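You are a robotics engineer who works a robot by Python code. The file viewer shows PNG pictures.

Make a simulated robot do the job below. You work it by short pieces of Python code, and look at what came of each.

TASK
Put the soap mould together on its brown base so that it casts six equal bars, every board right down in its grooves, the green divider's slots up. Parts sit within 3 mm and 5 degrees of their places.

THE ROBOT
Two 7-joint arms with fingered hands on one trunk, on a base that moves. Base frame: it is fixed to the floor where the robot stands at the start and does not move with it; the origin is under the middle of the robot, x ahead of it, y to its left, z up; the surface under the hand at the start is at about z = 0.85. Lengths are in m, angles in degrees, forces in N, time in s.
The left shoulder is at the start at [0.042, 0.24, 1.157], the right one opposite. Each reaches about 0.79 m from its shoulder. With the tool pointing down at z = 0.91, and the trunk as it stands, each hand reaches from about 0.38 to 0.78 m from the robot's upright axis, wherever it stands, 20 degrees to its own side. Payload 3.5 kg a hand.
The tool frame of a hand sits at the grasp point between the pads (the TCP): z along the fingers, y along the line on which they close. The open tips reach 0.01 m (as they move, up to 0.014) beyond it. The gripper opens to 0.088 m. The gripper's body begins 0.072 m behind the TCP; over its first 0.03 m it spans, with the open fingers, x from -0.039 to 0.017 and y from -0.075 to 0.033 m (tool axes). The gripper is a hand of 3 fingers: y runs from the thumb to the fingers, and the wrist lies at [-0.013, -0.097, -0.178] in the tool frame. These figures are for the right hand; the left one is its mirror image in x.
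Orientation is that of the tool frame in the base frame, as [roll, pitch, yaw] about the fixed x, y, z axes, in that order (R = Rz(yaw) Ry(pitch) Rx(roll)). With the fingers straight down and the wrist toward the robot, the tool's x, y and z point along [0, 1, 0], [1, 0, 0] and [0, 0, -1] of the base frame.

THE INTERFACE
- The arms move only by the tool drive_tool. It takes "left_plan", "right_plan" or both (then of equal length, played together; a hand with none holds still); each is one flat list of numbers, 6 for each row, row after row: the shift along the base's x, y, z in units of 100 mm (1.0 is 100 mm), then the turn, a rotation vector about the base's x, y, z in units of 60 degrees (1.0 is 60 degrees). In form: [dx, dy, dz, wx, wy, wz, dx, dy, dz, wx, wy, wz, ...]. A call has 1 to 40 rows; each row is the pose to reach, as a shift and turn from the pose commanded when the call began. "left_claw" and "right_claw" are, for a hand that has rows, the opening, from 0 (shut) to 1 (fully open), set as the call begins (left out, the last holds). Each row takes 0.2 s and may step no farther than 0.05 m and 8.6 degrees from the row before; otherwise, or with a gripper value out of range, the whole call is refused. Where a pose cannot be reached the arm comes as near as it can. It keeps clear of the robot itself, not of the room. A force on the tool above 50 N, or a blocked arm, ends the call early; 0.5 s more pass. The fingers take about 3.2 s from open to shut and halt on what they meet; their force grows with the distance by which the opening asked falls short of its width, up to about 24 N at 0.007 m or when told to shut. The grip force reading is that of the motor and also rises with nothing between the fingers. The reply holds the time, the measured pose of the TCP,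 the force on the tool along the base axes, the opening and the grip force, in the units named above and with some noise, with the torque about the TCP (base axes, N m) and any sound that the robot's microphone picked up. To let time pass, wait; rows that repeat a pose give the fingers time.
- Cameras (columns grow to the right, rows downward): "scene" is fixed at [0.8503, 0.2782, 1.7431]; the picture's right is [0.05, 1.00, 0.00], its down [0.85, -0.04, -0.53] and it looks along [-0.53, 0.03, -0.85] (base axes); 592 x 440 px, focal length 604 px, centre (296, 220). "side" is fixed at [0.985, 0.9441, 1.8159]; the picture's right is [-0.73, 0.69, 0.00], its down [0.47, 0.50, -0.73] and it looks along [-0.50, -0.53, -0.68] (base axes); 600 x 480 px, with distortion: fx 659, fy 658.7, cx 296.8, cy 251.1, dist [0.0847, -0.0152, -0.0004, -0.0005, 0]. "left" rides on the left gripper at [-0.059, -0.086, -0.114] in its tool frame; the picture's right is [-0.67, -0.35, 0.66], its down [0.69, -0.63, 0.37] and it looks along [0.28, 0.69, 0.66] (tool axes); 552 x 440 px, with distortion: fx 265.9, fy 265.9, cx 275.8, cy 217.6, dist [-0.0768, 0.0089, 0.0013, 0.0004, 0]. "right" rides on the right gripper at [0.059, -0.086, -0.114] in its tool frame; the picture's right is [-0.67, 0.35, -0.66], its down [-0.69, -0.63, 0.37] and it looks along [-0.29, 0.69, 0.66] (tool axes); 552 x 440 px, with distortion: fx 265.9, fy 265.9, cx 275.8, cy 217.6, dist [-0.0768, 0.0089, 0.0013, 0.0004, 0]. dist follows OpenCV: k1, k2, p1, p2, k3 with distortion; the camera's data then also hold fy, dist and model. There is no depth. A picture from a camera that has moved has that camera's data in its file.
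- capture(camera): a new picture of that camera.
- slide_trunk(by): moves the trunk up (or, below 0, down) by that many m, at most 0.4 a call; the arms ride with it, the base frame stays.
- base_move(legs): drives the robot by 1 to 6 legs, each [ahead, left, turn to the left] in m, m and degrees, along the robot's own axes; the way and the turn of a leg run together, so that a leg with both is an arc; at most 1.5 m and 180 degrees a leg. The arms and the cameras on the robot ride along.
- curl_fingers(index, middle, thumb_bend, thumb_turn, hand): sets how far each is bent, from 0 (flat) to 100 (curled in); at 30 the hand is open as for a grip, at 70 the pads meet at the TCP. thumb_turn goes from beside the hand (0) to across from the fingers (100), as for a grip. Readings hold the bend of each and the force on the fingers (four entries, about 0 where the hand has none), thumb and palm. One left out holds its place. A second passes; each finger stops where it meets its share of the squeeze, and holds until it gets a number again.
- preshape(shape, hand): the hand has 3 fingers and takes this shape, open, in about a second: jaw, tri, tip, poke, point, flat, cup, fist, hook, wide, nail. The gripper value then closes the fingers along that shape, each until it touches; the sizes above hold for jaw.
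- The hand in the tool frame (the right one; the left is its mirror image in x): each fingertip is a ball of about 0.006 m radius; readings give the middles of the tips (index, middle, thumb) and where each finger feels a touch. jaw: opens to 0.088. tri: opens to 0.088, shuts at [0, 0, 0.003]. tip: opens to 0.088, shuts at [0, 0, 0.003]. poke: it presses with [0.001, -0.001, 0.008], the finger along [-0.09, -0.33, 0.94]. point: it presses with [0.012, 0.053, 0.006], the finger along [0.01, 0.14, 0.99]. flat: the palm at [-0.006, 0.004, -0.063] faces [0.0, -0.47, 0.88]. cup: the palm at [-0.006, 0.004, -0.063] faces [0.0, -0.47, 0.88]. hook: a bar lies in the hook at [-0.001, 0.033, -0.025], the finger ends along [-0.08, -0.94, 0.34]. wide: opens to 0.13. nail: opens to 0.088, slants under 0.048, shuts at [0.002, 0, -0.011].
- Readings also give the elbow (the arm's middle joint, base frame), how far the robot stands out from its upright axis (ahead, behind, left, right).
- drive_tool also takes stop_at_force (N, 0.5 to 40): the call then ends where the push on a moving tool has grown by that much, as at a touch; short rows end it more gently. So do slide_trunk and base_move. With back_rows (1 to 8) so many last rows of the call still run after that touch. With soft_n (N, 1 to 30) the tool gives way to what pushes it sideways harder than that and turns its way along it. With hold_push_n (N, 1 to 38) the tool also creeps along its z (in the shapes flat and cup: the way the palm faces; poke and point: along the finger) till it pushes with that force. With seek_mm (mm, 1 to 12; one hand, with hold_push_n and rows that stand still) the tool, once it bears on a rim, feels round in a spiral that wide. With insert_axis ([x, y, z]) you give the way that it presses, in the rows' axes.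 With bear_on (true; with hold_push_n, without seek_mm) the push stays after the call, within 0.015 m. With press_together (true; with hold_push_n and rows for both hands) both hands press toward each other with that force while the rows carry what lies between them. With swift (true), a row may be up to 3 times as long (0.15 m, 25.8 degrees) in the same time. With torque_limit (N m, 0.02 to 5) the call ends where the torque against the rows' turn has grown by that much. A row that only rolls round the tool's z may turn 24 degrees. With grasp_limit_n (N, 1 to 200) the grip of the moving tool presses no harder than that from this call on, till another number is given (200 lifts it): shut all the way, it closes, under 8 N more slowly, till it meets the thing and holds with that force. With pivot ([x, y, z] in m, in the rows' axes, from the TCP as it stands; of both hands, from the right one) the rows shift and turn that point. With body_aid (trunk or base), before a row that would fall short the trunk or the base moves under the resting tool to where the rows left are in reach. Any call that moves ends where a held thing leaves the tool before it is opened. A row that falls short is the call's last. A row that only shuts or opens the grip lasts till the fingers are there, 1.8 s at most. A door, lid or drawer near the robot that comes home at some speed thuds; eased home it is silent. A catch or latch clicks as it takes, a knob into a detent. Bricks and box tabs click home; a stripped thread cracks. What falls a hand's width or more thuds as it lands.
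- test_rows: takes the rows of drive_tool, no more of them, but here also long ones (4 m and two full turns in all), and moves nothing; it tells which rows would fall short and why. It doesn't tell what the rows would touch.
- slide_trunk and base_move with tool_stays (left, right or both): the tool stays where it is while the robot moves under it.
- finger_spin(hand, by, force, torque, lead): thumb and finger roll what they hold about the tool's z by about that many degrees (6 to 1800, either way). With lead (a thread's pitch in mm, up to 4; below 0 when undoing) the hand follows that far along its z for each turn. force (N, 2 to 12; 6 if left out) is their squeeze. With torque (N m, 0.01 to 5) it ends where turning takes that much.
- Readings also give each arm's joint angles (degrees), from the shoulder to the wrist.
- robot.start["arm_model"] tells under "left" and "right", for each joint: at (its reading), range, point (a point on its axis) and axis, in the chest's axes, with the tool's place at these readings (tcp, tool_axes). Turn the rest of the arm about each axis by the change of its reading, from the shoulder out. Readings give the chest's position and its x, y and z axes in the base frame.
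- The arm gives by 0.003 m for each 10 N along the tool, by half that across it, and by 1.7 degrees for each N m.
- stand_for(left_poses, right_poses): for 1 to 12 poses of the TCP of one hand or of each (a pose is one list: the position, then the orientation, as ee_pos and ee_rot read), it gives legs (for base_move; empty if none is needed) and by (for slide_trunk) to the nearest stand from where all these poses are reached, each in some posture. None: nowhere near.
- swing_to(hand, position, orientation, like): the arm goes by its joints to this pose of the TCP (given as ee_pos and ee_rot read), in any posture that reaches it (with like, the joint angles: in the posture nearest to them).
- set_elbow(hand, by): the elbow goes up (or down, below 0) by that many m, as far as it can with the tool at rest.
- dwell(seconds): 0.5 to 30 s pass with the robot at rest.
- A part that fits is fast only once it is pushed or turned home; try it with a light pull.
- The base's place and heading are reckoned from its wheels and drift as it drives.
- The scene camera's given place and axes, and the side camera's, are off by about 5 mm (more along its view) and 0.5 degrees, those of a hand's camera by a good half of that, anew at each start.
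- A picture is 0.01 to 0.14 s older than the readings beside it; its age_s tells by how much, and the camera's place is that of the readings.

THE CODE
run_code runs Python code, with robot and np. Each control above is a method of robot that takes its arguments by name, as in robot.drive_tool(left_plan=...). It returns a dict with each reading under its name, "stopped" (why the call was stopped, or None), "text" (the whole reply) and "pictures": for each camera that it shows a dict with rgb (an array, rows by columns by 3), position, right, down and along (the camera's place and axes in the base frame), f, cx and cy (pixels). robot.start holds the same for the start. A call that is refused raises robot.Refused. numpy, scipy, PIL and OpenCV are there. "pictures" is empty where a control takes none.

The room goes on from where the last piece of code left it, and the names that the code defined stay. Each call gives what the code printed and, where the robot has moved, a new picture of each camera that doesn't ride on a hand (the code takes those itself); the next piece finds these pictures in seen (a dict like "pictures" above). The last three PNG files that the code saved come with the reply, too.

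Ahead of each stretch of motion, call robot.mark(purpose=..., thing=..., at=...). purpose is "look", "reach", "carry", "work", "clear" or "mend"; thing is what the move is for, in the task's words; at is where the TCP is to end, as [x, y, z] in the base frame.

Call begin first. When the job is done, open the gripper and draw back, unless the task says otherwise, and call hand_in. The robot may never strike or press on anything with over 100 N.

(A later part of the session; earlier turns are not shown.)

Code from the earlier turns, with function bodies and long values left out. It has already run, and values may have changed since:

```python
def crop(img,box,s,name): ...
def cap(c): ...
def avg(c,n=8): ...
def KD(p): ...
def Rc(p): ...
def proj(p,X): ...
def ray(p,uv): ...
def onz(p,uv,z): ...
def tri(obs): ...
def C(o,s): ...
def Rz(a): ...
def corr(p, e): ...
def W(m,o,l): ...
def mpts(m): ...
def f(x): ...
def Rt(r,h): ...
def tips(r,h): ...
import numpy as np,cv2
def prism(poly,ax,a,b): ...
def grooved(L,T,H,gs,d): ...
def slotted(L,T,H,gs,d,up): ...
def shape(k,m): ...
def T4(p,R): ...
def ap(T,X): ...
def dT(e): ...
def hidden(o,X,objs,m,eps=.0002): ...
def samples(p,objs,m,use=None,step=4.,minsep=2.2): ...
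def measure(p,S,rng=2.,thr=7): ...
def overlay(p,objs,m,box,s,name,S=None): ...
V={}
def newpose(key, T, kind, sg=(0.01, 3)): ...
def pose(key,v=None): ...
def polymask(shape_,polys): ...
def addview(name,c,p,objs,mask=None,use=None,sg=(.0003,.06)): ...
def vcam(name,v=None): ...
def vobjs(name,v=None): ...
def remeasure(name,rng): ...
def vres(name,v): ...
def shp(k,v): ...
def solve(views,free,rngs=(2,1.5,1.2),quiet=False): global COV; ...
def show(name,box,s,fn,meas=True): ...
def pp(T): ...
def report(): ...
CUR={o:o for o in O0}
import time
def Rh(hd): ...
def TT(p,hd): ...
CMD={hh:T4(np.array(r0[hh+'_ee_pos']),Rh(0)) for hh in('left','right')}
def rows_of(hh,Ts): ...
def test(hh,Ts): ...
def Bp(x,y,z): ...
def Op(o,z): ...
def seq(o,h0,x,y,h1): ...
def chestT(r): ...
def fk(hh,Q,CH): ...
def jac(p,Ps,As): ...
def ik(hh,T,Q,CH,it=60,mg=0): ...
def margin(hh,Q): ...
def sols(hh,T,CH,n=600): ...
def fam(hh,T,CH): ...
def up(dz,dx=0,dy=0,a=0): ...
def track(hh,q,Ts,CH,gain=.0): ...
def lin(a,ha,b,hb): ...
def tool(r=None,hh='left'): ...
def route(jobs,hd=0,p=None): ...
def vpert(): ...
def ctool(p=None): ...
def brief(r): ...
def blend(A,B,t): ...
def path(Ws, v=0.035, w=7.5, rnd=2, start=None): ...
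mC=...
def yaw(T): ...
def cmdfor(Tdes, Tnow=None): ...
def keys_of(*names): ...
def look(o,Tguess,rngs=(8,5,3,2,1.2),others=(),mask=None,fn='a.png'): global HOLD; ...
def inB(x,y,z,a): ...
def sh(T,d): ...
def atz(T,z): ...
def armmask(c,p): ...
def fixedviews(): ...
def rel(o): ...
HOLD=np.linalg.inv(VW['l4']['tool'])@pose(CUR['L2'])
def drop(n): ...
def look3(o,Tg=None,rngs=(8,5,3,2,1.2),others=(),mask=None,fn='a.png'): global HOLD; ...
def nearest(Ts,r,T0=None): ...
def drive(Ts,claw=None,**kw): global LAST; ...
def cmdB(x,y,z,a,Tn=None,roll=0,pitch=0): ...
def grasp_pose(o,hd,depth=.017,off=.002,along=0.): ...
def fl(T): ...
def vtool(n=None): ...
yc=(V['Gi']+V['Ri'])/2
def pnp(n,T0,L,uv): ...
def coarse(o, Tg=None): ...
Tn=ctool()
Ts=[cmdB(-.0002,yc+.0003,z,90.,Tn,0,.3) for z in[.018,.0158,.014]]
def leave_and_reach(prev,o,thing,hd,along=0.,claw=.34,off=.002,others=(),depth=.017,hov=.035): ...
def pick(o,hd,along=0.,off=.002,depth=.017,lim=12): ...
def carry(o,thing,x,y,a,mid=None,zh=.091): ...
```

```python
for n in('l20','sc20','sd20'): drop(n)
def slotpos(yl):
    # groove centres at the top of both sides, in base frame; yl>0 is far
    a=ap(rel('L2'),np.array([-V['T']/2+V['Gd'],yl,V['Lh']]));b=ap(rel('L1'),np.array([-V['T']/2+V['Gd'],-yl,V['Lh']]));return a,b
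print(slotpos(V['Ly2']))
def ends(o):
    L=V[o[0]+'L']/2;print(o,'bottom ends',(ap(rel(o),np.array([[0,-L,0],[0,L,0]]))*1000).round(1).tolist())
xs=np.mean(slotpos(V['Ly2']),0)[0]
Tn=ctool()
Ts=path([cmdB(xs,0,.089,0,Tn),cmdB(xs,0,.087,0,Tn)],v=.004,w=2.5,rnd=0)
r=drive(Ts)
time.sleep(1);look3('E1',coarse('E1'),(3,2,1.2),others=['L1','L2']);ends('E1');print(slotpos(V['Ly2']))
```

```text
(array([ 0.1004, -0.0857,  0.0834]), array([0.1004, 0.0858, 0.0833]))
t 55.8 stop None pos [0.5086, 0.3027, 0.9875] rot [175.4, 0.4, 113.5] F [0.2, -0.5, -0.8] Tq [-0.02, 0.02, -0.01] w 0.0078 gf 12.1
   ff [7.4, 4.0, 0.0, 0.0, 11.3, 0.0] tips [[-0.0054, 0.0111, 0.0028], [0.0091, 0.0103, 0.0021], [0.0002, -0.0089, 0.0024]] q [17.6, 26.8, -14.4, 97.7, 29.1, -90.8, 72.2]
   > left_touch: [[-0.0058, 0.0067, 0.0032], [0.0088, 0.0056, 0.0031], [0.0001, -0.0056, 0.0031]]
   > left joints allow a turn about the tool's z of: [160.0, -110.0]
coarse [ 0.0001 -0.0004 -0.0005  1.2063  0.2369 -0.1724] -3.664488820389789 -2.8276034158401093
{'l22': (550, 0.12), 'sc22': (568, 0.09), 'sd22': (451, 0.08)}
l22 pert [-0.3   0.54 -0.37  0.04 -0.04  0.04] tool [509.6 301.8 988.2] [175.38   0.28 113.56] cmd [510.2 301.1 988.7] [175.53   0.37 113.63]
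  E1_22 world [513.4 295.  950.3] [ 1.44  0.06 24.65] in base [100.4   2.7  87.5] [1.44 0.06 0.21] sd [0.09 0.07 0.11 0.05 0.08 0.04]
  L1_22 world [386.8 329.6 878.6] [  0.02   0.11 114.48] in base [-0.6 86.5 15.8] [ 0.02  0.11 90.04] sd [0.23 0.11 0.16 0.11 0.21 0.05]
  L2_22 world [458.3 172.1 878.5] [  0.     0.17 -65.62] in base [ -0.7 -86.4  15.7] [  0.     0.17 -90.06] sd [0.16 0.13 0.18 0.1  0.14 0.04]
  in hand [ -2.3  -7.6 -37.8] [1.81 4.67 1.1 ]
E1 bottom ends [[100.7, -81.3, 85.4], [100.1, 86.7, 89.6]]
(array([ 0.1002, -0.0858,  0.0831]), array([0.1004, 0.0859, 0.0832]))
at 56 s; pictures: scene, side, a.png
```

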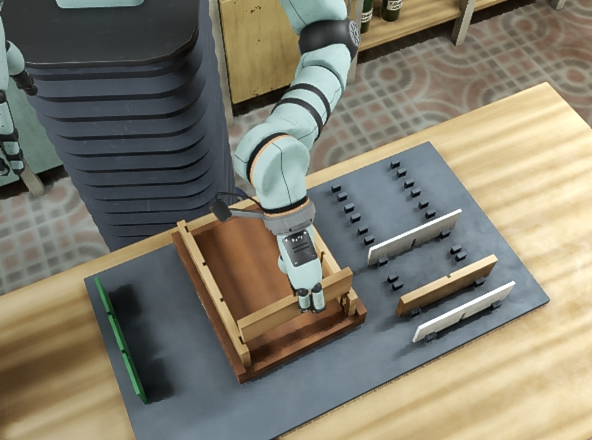

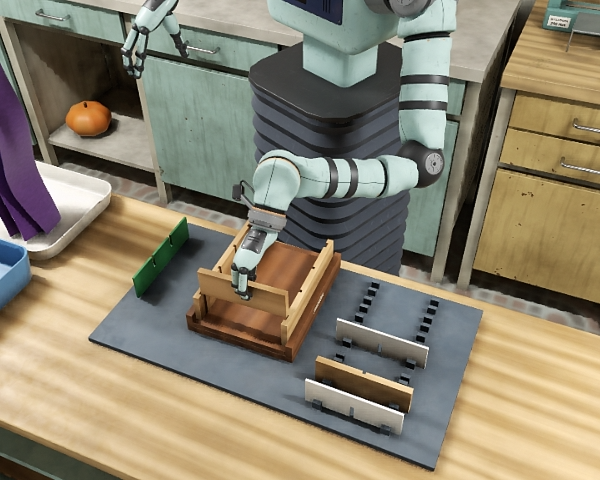

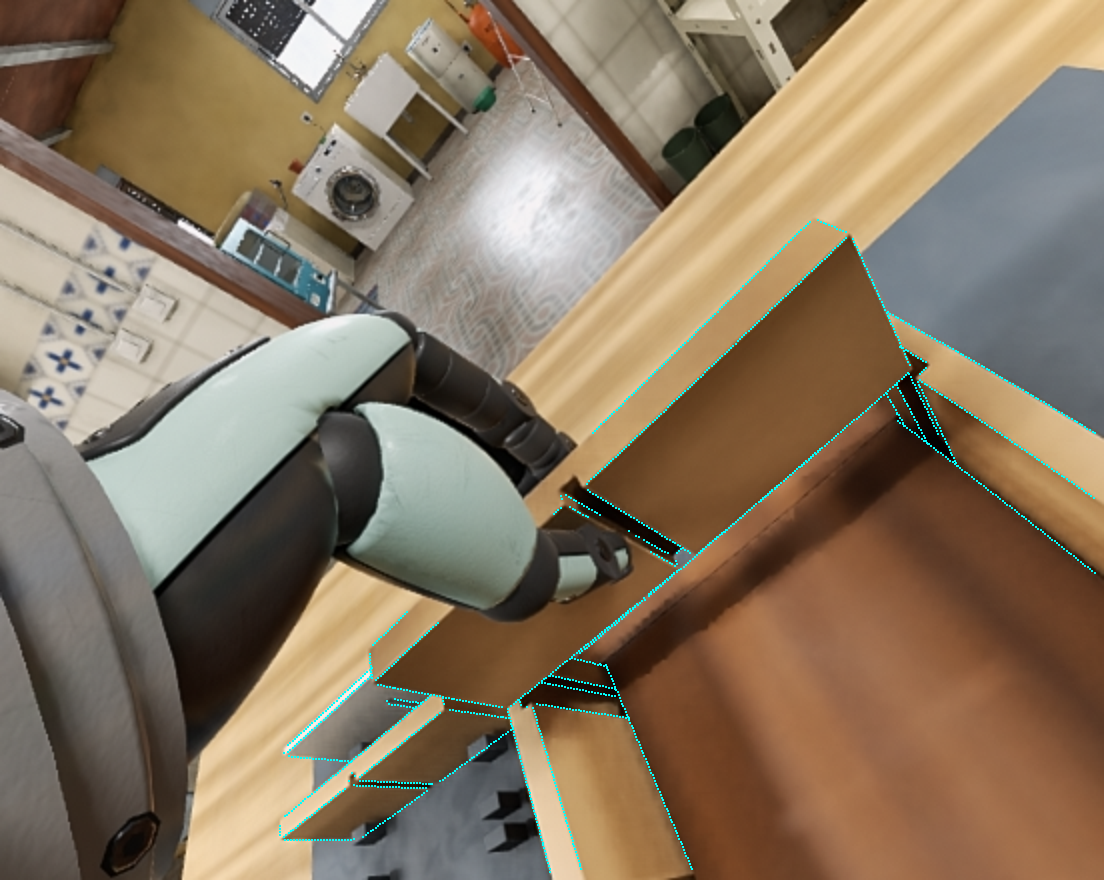

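```python
Tn=ctool();xs=.1003
Ts=[cmdB(xs,y,z,0,Tn,ro) for y,z,ro in[(.0005,.0865,.8),(0,.085,.5),(0,.083,.4),(0,.081,.2),(0,.078,0),(0,.075,0)]]
r=drive(Ts,stop_at_force=4)
look3('E1');ends('E1')
```

```text
t 57.5 stop None pos [0.5081, 0.3014, 0.9754] rot [175.1, 1.8, 112.9] F [-0.5, 0.5, -0.9] Tq [0.04, 0.01, 0.01] w 0.0078 gf 12.5
   ff [7.5, 3.7, 0.1, 0.0, 11.1, 0.1] tips [[-0.0054, 0.0111, 0.0028], [0.0091, 0.0103, 0.0021], [0.0002, -0.0089, 0.0024]] q [16.6, 27.0, -15.2, 96.4, 27.7, -86.3, 71.6]
   > left_touch: [[-0.0055, 0.0069, 0.0025], [0.0093, 0.0058, 0.0024], [-0.0004, -0.0061, 0.003]]
   > left joints allow a turn about the tool's z of: [160.0, -110.0]
{'l23': (568, 0.14), 'sc23': (567, 0.09), 'sd23': (446, 0.09)}
l23 pert [ 0.84 -0.22 -0.26  0.03 -0.07 -0.08] tool [509.  300.6 975.5] [175.05   1.62 112.95] cmd [510.8 299.5 976. ] [175.45   1.81 113.42]
  E1_23 world [514.4 291.9 937.4] [-0.36 -0.66 24.44] in base [100.   -0.6  74.5] [-0.36 -0.66 -0.  ] sd [0.07 0.05 0.07 0.05 0.08 0.04]
  in hand [ -1.7  -9.  -38.4] [1.38 4.25 1.47]
E1 bottom ends [[100.0, -84.6, 75.1], [100.0, 83.4, 74.0]]
at 57 s; pictures: scene, side, a.png
```

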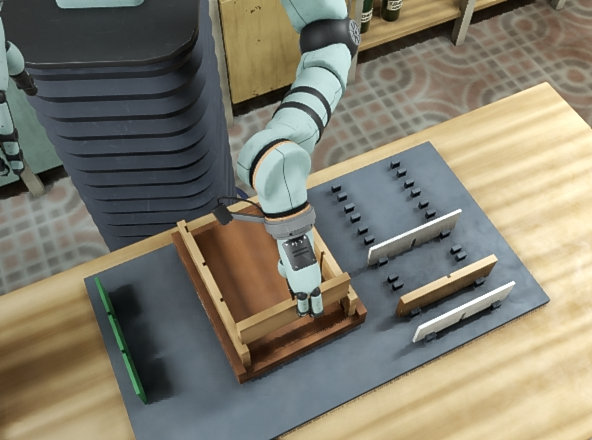

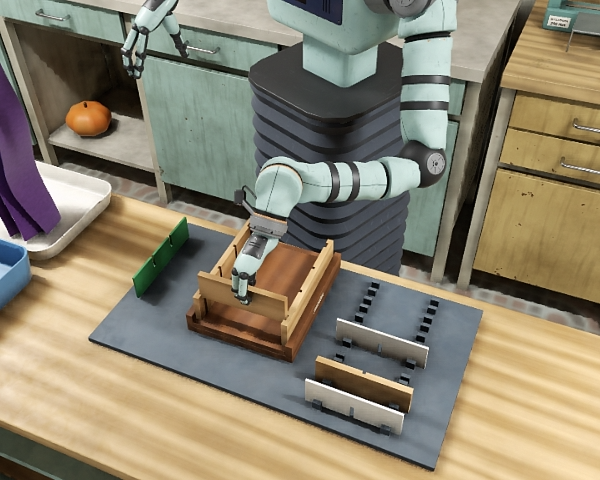

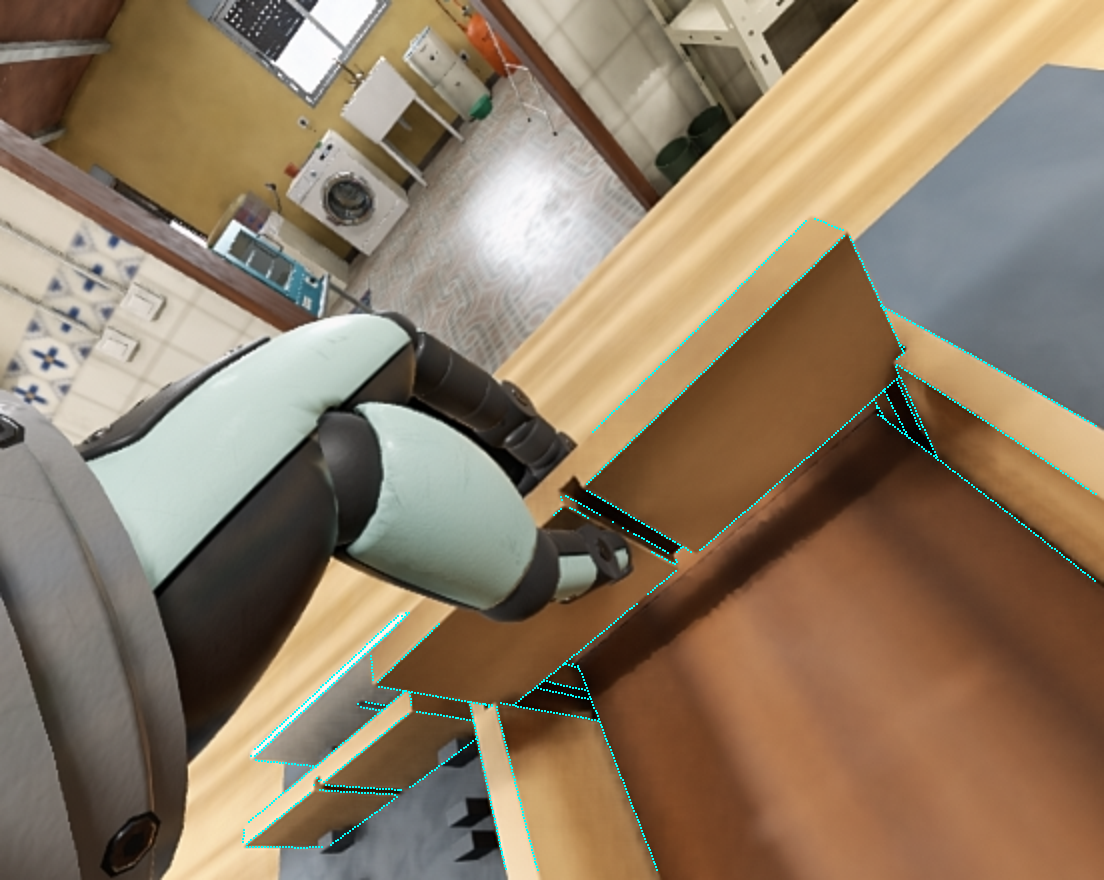

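```python
def home(o,x,y,a,zend=.0258):
    Tn=ctool();z=rel(o)[2,3]
    zs=list(np.arange(z-.004,.031,-.005))+[.030,.028,.0268,zend]
    r=drive([cmdB(x,y,q,a,Tn) for q in zs],stop_at_force=10)
    look3(o);ends(o)
home('E1',.1003,0,0)
```

```text
t 60.1 stop None pos [0.5101, 0.3002, 0.9277] rot [175.7, 1.6, 113.0] F [0.0, 0.3, 4.6] Tq [0.0, 0.02, 0.03] w 0.0073 gf 12.1
   ff [8.1, 4.0, 0.1, 0.1, 11.9, 0.1] tips [[-0.0054, 0.0111, 0.0028], [0.0091, 0.0103, 0.0021], [-0.0001, -0.0094, 0.0035]] q [16.6, 26.8, -19.0, 88.2, 22.7, -76.5, 71.7]
   > left_touch: [[-0.0048, 0.006, 0.0032], [0.0083, 0.0056, 0.0032], [0.001, -0.006, 0.0026]]
   > left joints allow a turn about the tool's z of: [130.0, -110.0]
{'l24': (512, 0.18), 'sc24': (570, 0.1), 'sd24': (455, 0.09)}
l24 pert [ 1.24 -1.21 -0.3   0.02  0.05  0.  ] tool [509.7 301.7 928.1] [175.56   1.37 113.15] cmd [511.3 300.1 927.4] [176.11   1.46 113.44]
  E1_24 world [515.  292.2 890.5] [ 0.09 -0.18 24.2 ] in base [100.6  -0.6  27.7] [ 0.09 -0.18 -0.24] sd [0.09 0.05 0.05 0.05 0.1  0.05]
  in hand [ -1.8 -10.  -37.8] [1.54 4.23 1.05]
E1 bottom ends [[100.2, -84.6, 27.5], [100.9, 83.4, 27.8]]
at 60 s; pictures: scene, side, a.png
```

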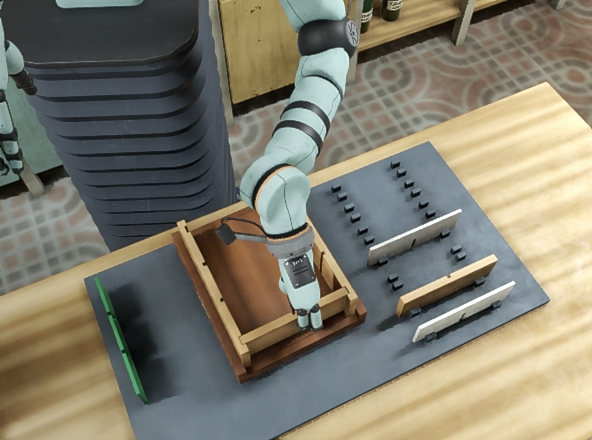

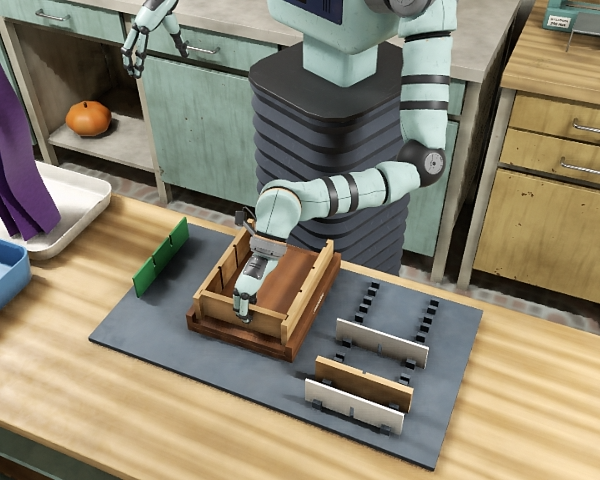

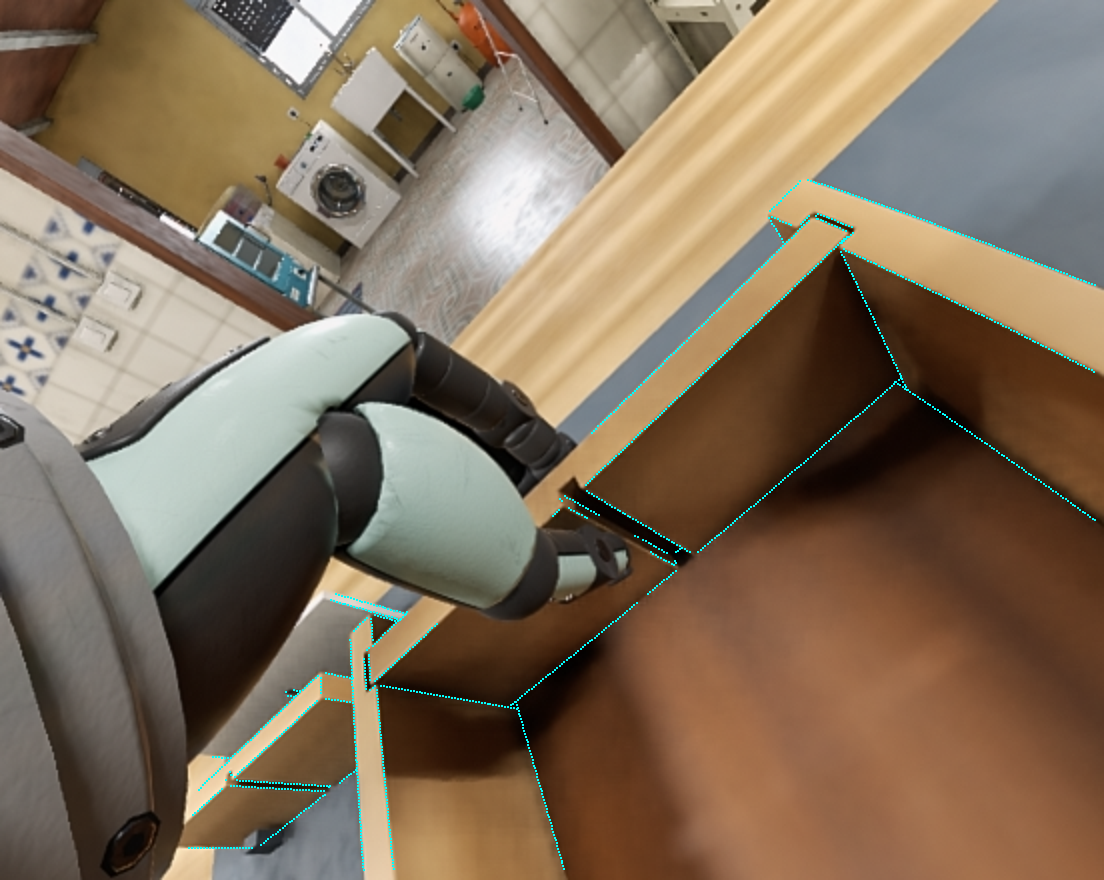

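```python
def pick(o,hd,along=0.,off=0.,depth=.017,lim=12):
    CMD['left']=vtool();G=grasp_pose(o,hd,depth,off,along)
    r=drive(path([atz(G,CMD['left'][2,3]-.012),G],v=.012,rnd=1))
    assert r['stopped'] is None and np.linalg.norm(r['left_ft_force'])<3
    r=drive([G],claw=0,grasp_limit_n=lim)
    time.sleep(1);look3(o,coarse(o,pose(CUR[o])),(3,2,1.2),fn='b.png')
CMD['left']=vtool()
leave_and_reach('end board','E2','second end board',yaw(pose('E2')),along=.009,claw=.32,off=0,others=['E1'])
assert np.linalg.norm(vtool()[:3,3]-CMD['left'][:3,3])<.005
pick('E2',yaw(pose('E2')),along=.009,off=-.001)
```

```text
t 62.3 stop None pos [0.5101, 0.3002, 0.9281] rot [175.7, 1.6, 113.0] F [0.7, -0.3, 0.0] Tq [0.02, 0.01, 0.0] w 0.0281 gf 0.1
   ff [0.1, 0.0, 0.0, 0.0, 0.0, 0.1] tips [[-0.0052, 0.0199, 0.004], [0.0094, 0.0189, 0.0022], [0.0008, -0.0202, 0.0021]] q [16.5, 26.8, -18.9, 88.4, 22.8, -76.7, 71.7]
   > left_mean force: [0.08, 0.01, -0.04]
   > left joints allow a turn about the tool's z of: [130.0, -110.0]
14 every row is in reach
left fingertips at the last pose, as now bent (base frame): [[0.472, 0.543, 0.931], [0.465, 0.556, 0.931], [0.432, 0.532, 0.932]]
t 65.5 stop None pos [0.4505, 0.5399, 0.9335] rot [-179.8, 0.5, 112.9] F [0.7, 0.4, -0.2] Tq [0.01, -0.01, 0.02] w 0.0286 gf 0.0
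   ff [0.1, 0.1, 0.1, 0.0, 0.0, 0.1] tips [[-0.0052, 0.0199, 0.004], [0.0092, 0.0199, 0.0035], [0.0, -0.0209, 0.0022]] q [7.3, 46.9, -1.3, 76.1, 51.2, -59.6, 36.3]
   > left joints allow a turn about the tool's z of: [70.0, -110.0]
{'l25': (304, 0.14), 'sc25': (638, 0.09), 'sd25': (491, 0.07)}
l25 pert [ 0.75 -0.79 -0.6  -0.13  0.   -0.01] tool [451.2 541.4 934.3] [-179.85    0.31  112.73] cmd [452.1 539.5 936.3] [180.     0.   112.79]
  E1_25 world [514.7 292.3 890.6] [-0.    0.23 24.21] in base [100.4  -0.3  27.7] [-0.    0.23 -0.23] sd [0.19 0.37 0.31 0.33 0.16 0.17]
t 66.9 stop None pos [0.4497, 0.5378, 0.9022] rot [180.0, -0.1, 112.6] F [-0.7, 0.4, 1.0] Tq [0.02, 0.0, 0.01] w 0.0286 gf 0.0
   ff [0.1, 0.0, 0.1, 0.0, 0.0, 0.0] tips [[-0.0052, 0.0199, 0.004], [0.0092, 0.0199, 0.0035], [0.0, -0.0209, 0.0022]] q [8.6, 44.2, -3.3, 70.1, 47.6, -53.5, 33.2]
   > left joints allow a turn about the tool's z of: [60.0, -100.0]
t 68.6 stop None pos [0.4498, 0.538, 0.902] rot [180.0, -0.2, 112.6] F [0.7, -0.1, -0.3] Tq [0.01, -0.04, -0.02] w 0.0071 gf 11.9
   ff [7.2, 4.3, 0.0, 0.0, 10.5, 0.1] tips [[-0.0041, 0.0065, 0.0035], [0.0097, 0.0079, 0.0041], [-0.0002, -0.0122, 0.0024]] q [8.6, 44.2, -3.3, 70.2, 47.5, -53.5, 33.2]
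   > left_mean force: [0.35, 0.17, 0.06]
   > left_touch: [[-0.0039, 0.004, 0.0035], [0.01, 0.0043, 0.0034], [0.0006, -0.0076, 0.002]]
   > left joints allow a turn about the tool's z of: [60.0, -100.0]
coarse [-0.0026 -0.     -0.0013 -0.0302 -2.2739 -0.0716] -3.78174166711694 -1.4548205126983798
{'l26': (346, 0.18), 'sc26': (622, 0.09), 'sd26': (479, 0.07)}
l26 pert [-0.99 -0.71  0.1  -0.13 -0.05 -0.04] tool [451.8 538.2 900.1] [179.89  -0.17 112.76] cmd [451.1 539.1 901.3] [180.     0.   112.79]
  E2_26 world [455.4 531.3 862.9] [-0.05 -3.07 22.82] in base [145.3 241.8   0.1] [-0.05 -3.07 -1.62] sd [0.07 0.09 0.09 0.08 0.09 0.05]
  in hand [  0.5  -7.8 -37.2] [-0.22 -2.96  0.08]
at 69 s; pictures: scene, side, a.png, b.png
```

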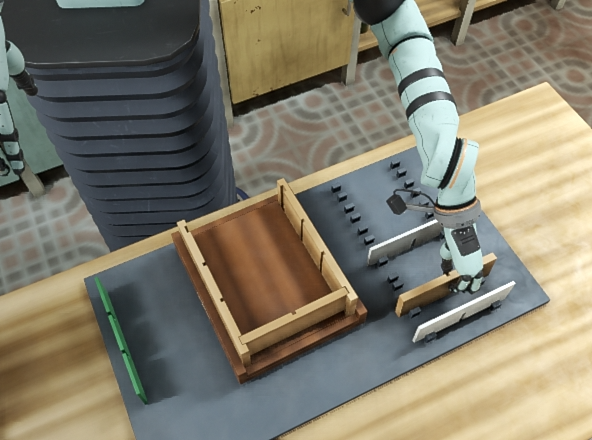

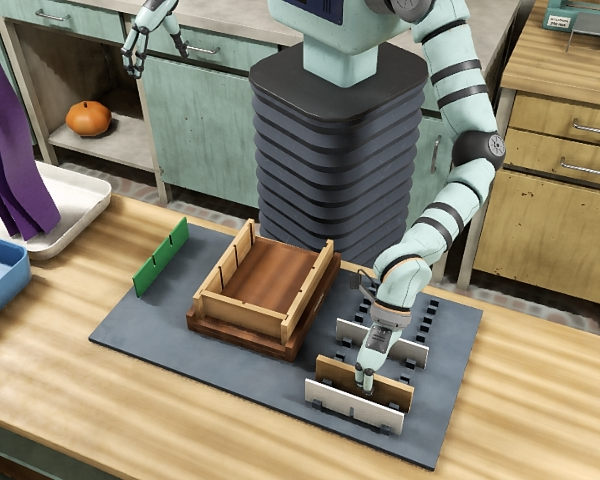

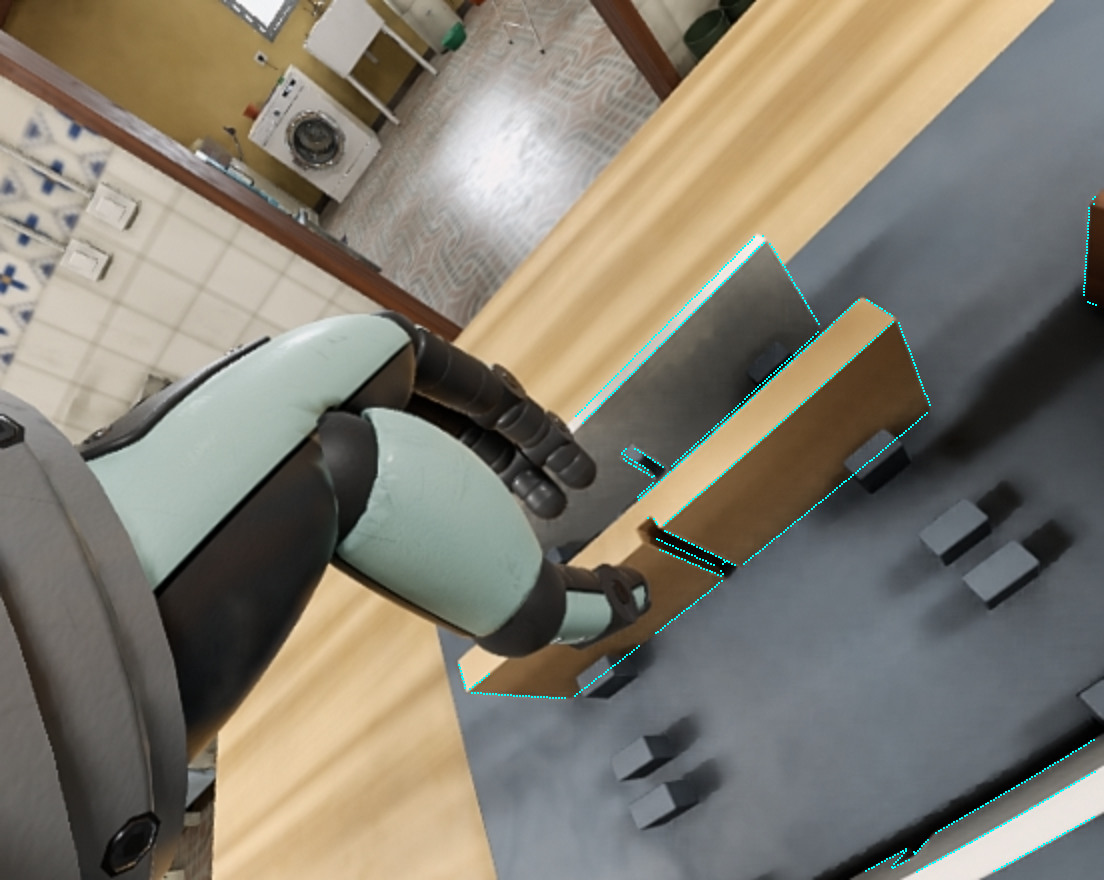

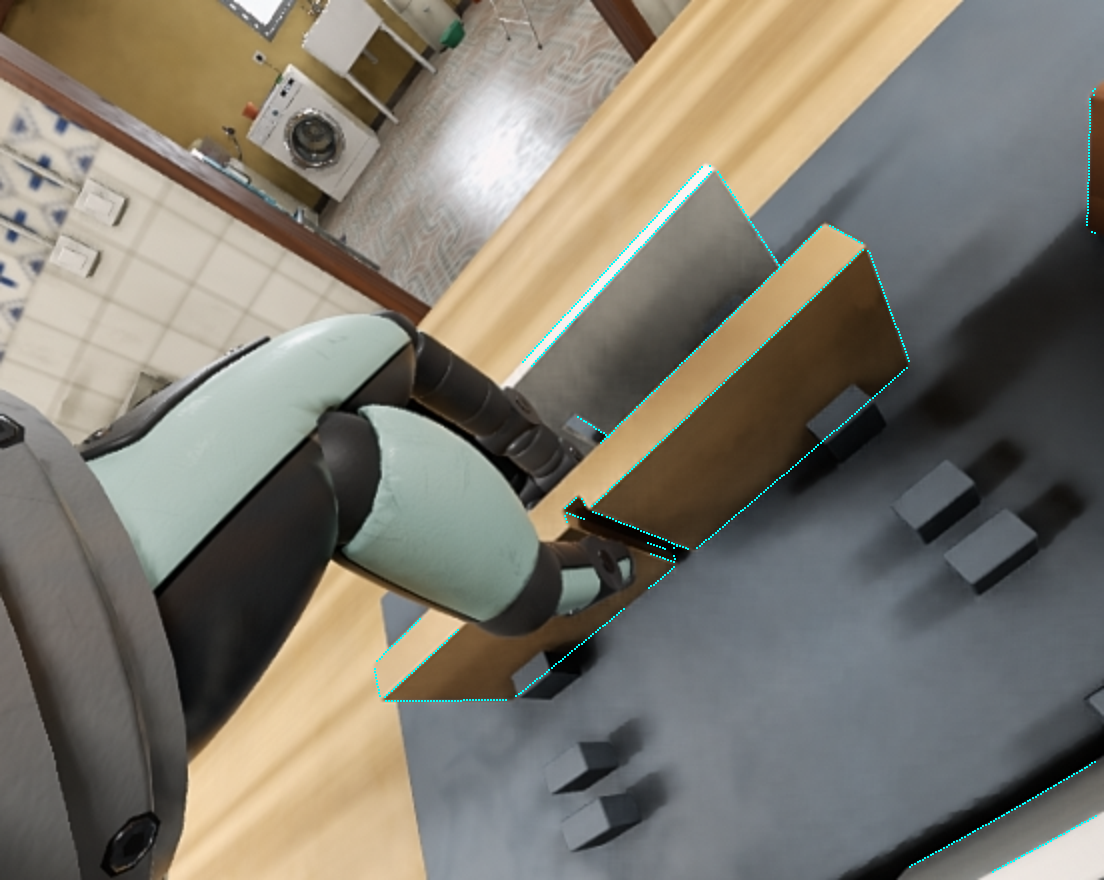

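```python
xs=np.mean(slotpos(-V['Ly2']),0)[0];print(slotpos(-V['Ly2']))
carry('E2','second end board',xs,0,180,mid=lambda A,B:[TT((A[:3,3]+B[:3,3])/2,-66.4)],zh=.092)
ends('E2')
```

```text
(array([-0.1016, -0.0856,  0.0831]), array([-0.1015,  0.0857,  0.0832]))
[332.6 201.5 992. ] [-177.03   -0.21  -65.64]
34 every row is in reach
left fingertips at the last pose, as now bent (base frame): [[0.324, 0.203, 0.99], [0.329, 0.19, 0.989], [0.343, 0.207, 0.992]]
t 75.9 stop None pos [0.3321, 0.202, 0.9921] rot [-177.1, 0.0, -65.5] F [0.3, -0.8, -1.2] Tq [-0.01, -0.01, 0.01] w 0.0065 gf 12.0
   ff [7.5, 3.9, 0.0, 0.0, 11.2, 0.1] tips [[-0.0044, 0.007, 0.0047], [0.0097, 0.0068, 0.0032], [-0.0008, -0.012, 0.0021]] q [34.4, 43.4, -43.1, 97.4, 134.3, -129.9, -58.4]
   > left_touch: [[-0.0052, 0.0042, 0.0035], [0.0087, 0.0037, 0.0026], [-0.0013, -0.0085, 0.002]]
   > left joints allow a turn about the tool's z of: [160.0, -190.0]
coarse [-0.0007 -0.0012 -0.0016  1.2416  0.678   0.9087] -3.4332826171741404 -2.373954217563774
{'l27': (476, 0.12), 'sc27': (590, 0.09), 'sd27': (513, 0.08)}
l27 pert [ 0.02  0.87 -0.26 -0.06  0.04 -0.08] tool [332.8 201.9 994.3] [-177.13   -0.26  -65.49] cmd [332.6 201.5 992. ] [-177.03   -0.21  -65.64]
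  E2_27 world [332.9 210.3 955.5] [   1.39    1.08 -154.06] in base [-99.1   0.2  92.6] [   1.39    1.08 -178.5 ] sd [0.08 0.06 0.11 0.07 0.09 0.05]
  in hand [ -1.6  -7.8 -38.9] [ 1.06 -1.78  1.42]
E2 bottom ends [[-101.2, 84.2, 90.6], [-96.9, -83.7, 94.7]]
at 76 s; pictures: scene, side, a.png
```

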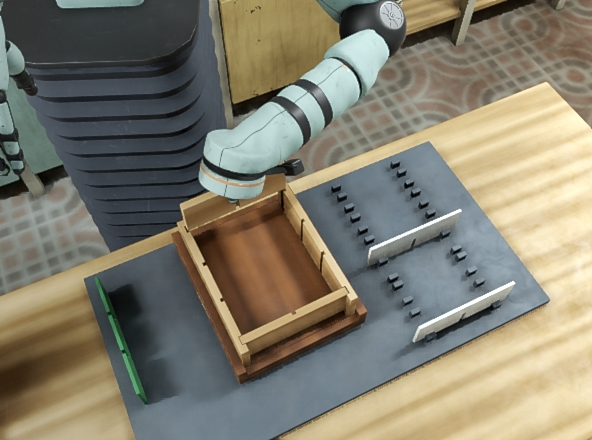

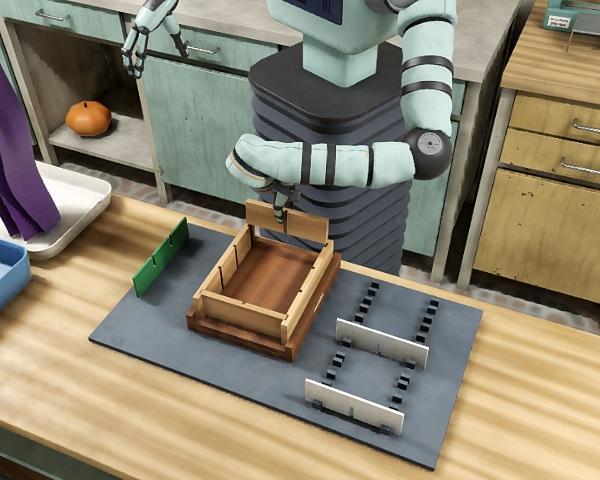

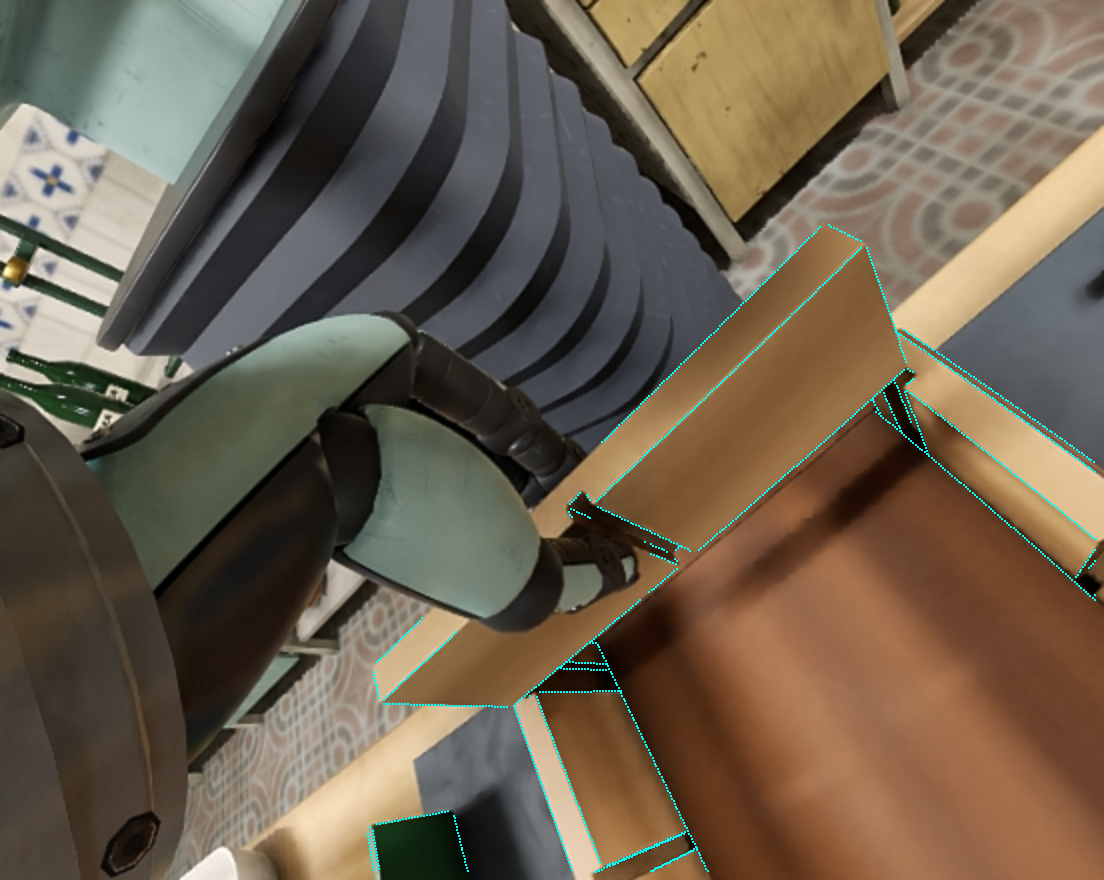

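```python
def approach(o,x,y,a,z=.0858,others=(),roll=0):
    Tn=ctool();z0=rel(o)[2,3]
    r=drive(path([cmdB(x,y,(z+z0)/2,a,Tn,roll),cmdB(x,y,z,a,Tn,roll)],v=.004,w=2.5,rnd=0))
    time.sleep(1);look3(o,coarse(o),(3,2,1.2),others=others);ends(o)
approach('E2',xs,-.0003,180,others=['L1','L2']);print(slotpos(-V['Ly2']))
```

```text
t 77.1 stop None pos [0.3311, 0.2002, 0.9877] rot [-177.9, 0.8, -66.8] F [0.4, 0.2, -0.9] Tq [-0.01, 0.01, -0.01] w 0.0063 gf 11.7
   ff [7.1, 3.5, 0.0, 0.0, 10.7, 0.1] tips [[-0.0044, 0.007, 0.0047], [0.0085, 0.0085, 0.004], [-0.0008, -0.012, 0.0021]] q [35.1, 42.3, -44.5, 95.6, 134.6, -130.7, -59.1]
   > left_touch: [[-0.0052, 0.0049, 0.0041], [0.0096, 0.0037, 0.004], [-0.001, -0.0079, 0.0017]]
   > left joints allow a turn about the tool's z of: [150.0, -190.0]
coarse [ 0.0009 -0.0003  0.0001 -0.6536 -0.1149 -1.0334] -3.5045637975642085 -3.049156657654532
{'l28': (419, 0.12), 'sc28': (589, 0.09), 'sd28': (513, 0.08)}
l28 pert [ 0.29  0.91 -0.52 -0.07  0.05  0.04] tool [331.1 199.  987.6] [-177.98    0.67  -66.7 ] cmd [331.4 199.4 985.1] [-178.15    1.15  -67.13]
  E2_28 world [331.  208.4 948.9] [  -0.15    0.5  -156.22] in base [-101.6   -0.7   86.1] [ -0.15   0.5  179.34] sd [0.11 0.08 0.15 0.08 0.09 0.05]
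  L1_28 world [386.8 329.6 878.6] [ -0.02   0.13 114.4 ] in base [-0.6 86.5 15.7] [-0.02  0.13 89.96] sd [0.14 0.13 0.16 0.09 0.13 0.04]
  L2_28 world [458.3 172.5 878.6] [  0.02   0.4  -65.57] in base [ -0.5 -86.1  15.7] [  0.02   0.4  -90.01] sd [0.26 0.12 0.14 0.08 0.23 0.05]
  in hand [ -2.3  -8.2 -38.8] [ 0.5  -1.53  0.48]
E2 bottom ends [[-100.6, 83.3, 86.3], [-102.5, -84.7, 85.9]]
(array([-0.1015, -0.0856,  0.0831]), array([-0.1016,  0.0859,  0.0831]))
at 77 s; pictures: scene, side, a.png
```

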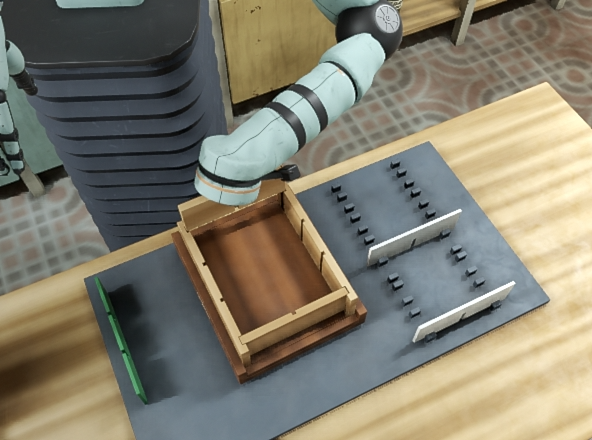

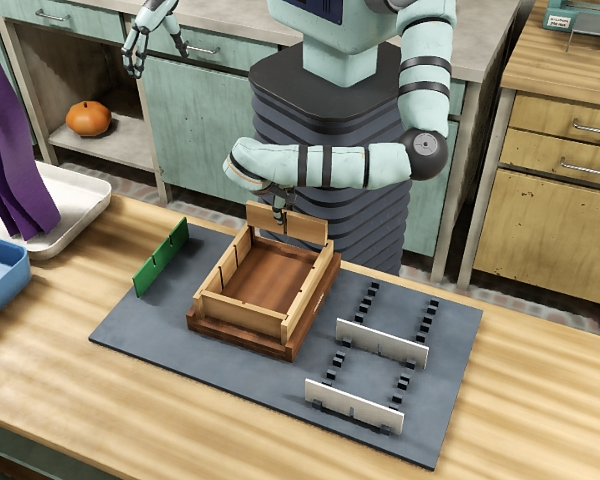

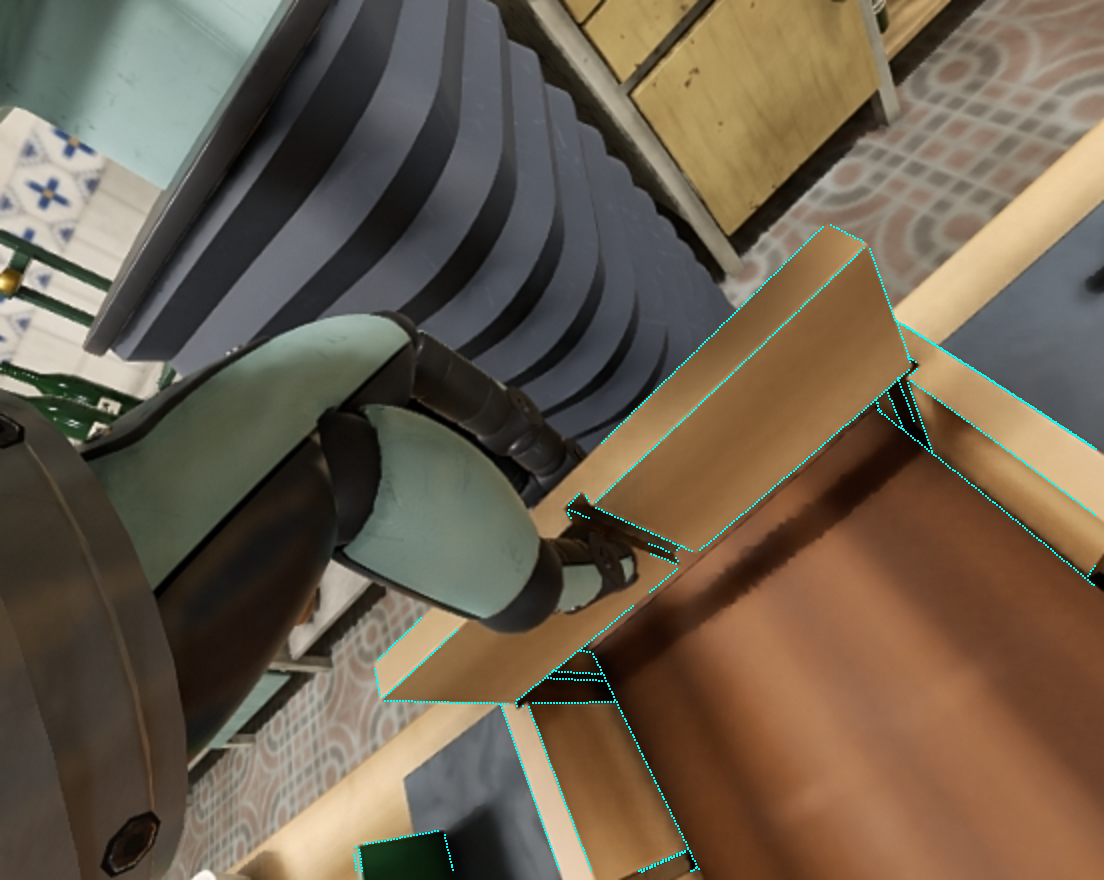

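```python
def start(o,x,y,a,roll=0,pitch=0):
    Tn=ctool();z0=rel(o)[2,3]
    r=drive([cmdB(x,y,z,a,Tn,roll,pitch) for z in[z0-.0003,min(z0-.001,.085),.0835,.082,.080,.078,.075]],stop_at_force=4)
    time.sleep(1);look3(o,coarse(o),(3,2,1.2));ends(o)
start('E2',-.1015,-.0004,179.95,0,.3)
```

```text
t 79.0 stop None pos [0.3319, 0.2011, 0.9759] rot [-178.4, 0.9, -66.3] F [0.7, -0.1, -1.0] Tq [-0.01, 0.01, -0.03] w 0.0063 gf 12.1
   ff [7.3, 3.4, 0.0, 0.0, 10.6, 0.0] tips [[-0.0044, 0.007, 0.0047], [0.0085, 0.0085, 0.004], [-0.0008, -0.012, 0.0021]] q [34.2, 41.2, -44.3, 93.6, 133.1, -130.3, -60.5]
   > left_touch: [[-0.0049, 0.0033, 0.0038], [0.0096, 0.0028, 0.0038], [-0.0012, -0.0085, 0.0021]]
   > left joints allow a turn about the tool's z of: [150.0, -180.0]
coarse [ 0.0011 -0.0004  0.0003 -0.0598 -0.4975  0.1883] -3.5090936334614837 -2.578457277201494
{'l29': (431, 0.12), 'sc29': (592, 0.09), 'sd29': (513, 0.08)}
l29 pert [-0.06 -0.33 -1.26 -0.08 -0.02 -0.03] tool [332.4 198.7 975.3] [-178.45    0.8   -66.27] cmd [331.5 199.8 974. ] [-178.34    1.    -66.53]
  E2_29 world [331.1 208.7 937.9] [  -0.53   -0.05 -155.56] in base [-101.3   -0.5   75.1] [  -0.53   -0.05 -180.  ] sd [0.07 0.05 0.11 0.08 0.09 0.05]
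  in hand [ -1.8  -9.1 -37.6] [ 0.24 -1.61  0.72]
E2 bottom ends [[-101.4, 83.5, 75.9], [-101.3, -84.5, 74.3]]
at 79 s; pictures: scene, side, a.png
```

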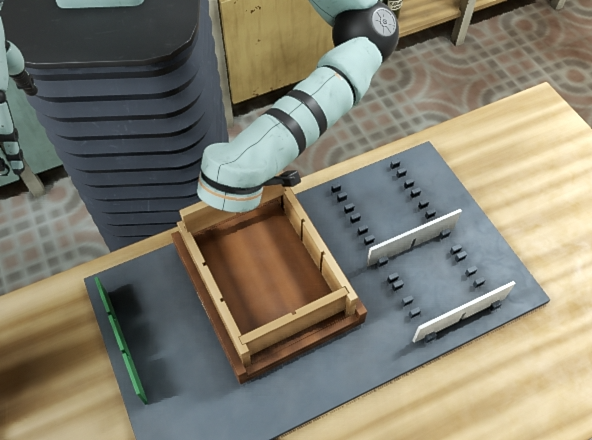

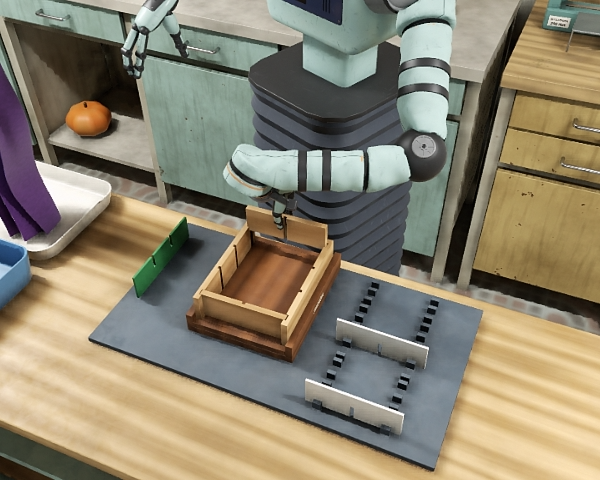

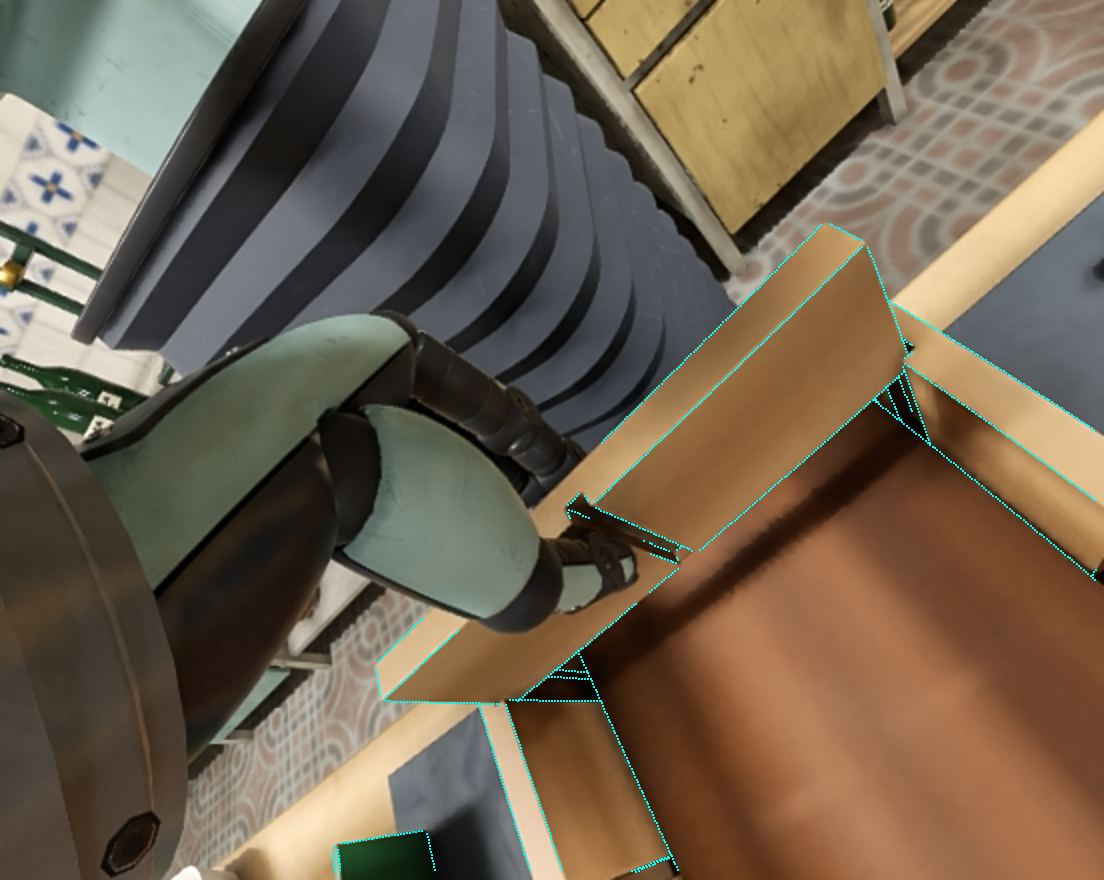

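```python
home('E2',-.1015,-.0003,180)
```

```text
t 81.8 stop None pos [0.3311, 0.201, 0.9277] rot [-178.0, 0.6, -66.3] F [-0.2, -0.5, 4.9] Tq [-0.05, 0.03, 0.0] w 0.0073 gf 10.9
   ff [7.9, 4.1, 0.1, 0.1, 11.7, 0.0] tips [[-0.0044, 0.007, 0.0047], [0.0094, 0.0078, 0.0038], [-0.0006, -0.0117, 0.003]] q [29.4, 35.7, -41.5, 86.7, 124.0, -129.9, -67.6]
   > left_touch: [[-0.005, 0.0041, 0.0046], [0.0095, 0.0042, 0.0041], [0.0002, -0.0078, 0.0021]]
   > left joints allow a turn about the tool's z of: [150.0, -160.0]
{'l30': (405, 0.12), 'sc30': (567, 0.09), 'sd30': (477, 0.08)}
l30 pert [-0.49  0.4   0.35  0.05 -0.06  0.04] tool [332.2 201.5 928. ] [-178.05    0.54  -66.12] cmd [331.1 200.2 924.8] [-178.29    0.47  -66.53]
  E2_30 world [330.9 209.5 890.5] [  -0.05    0.46 -155.64] in base [-101.2    0.3   27.6] [ -0.05   0.46 179.92] sd [0.1  0.1  0.13 0.16 0.12 0.12]
  in hand [ -0.7  -7.5 -37.6] [ 0.47 -1.5   0.49]
E2 bottom ends [[-101.1, 84.3, 27.7], [-101.3, -83.7, 27.6]]
at 82 s; pictures: scene, side, a.png
```

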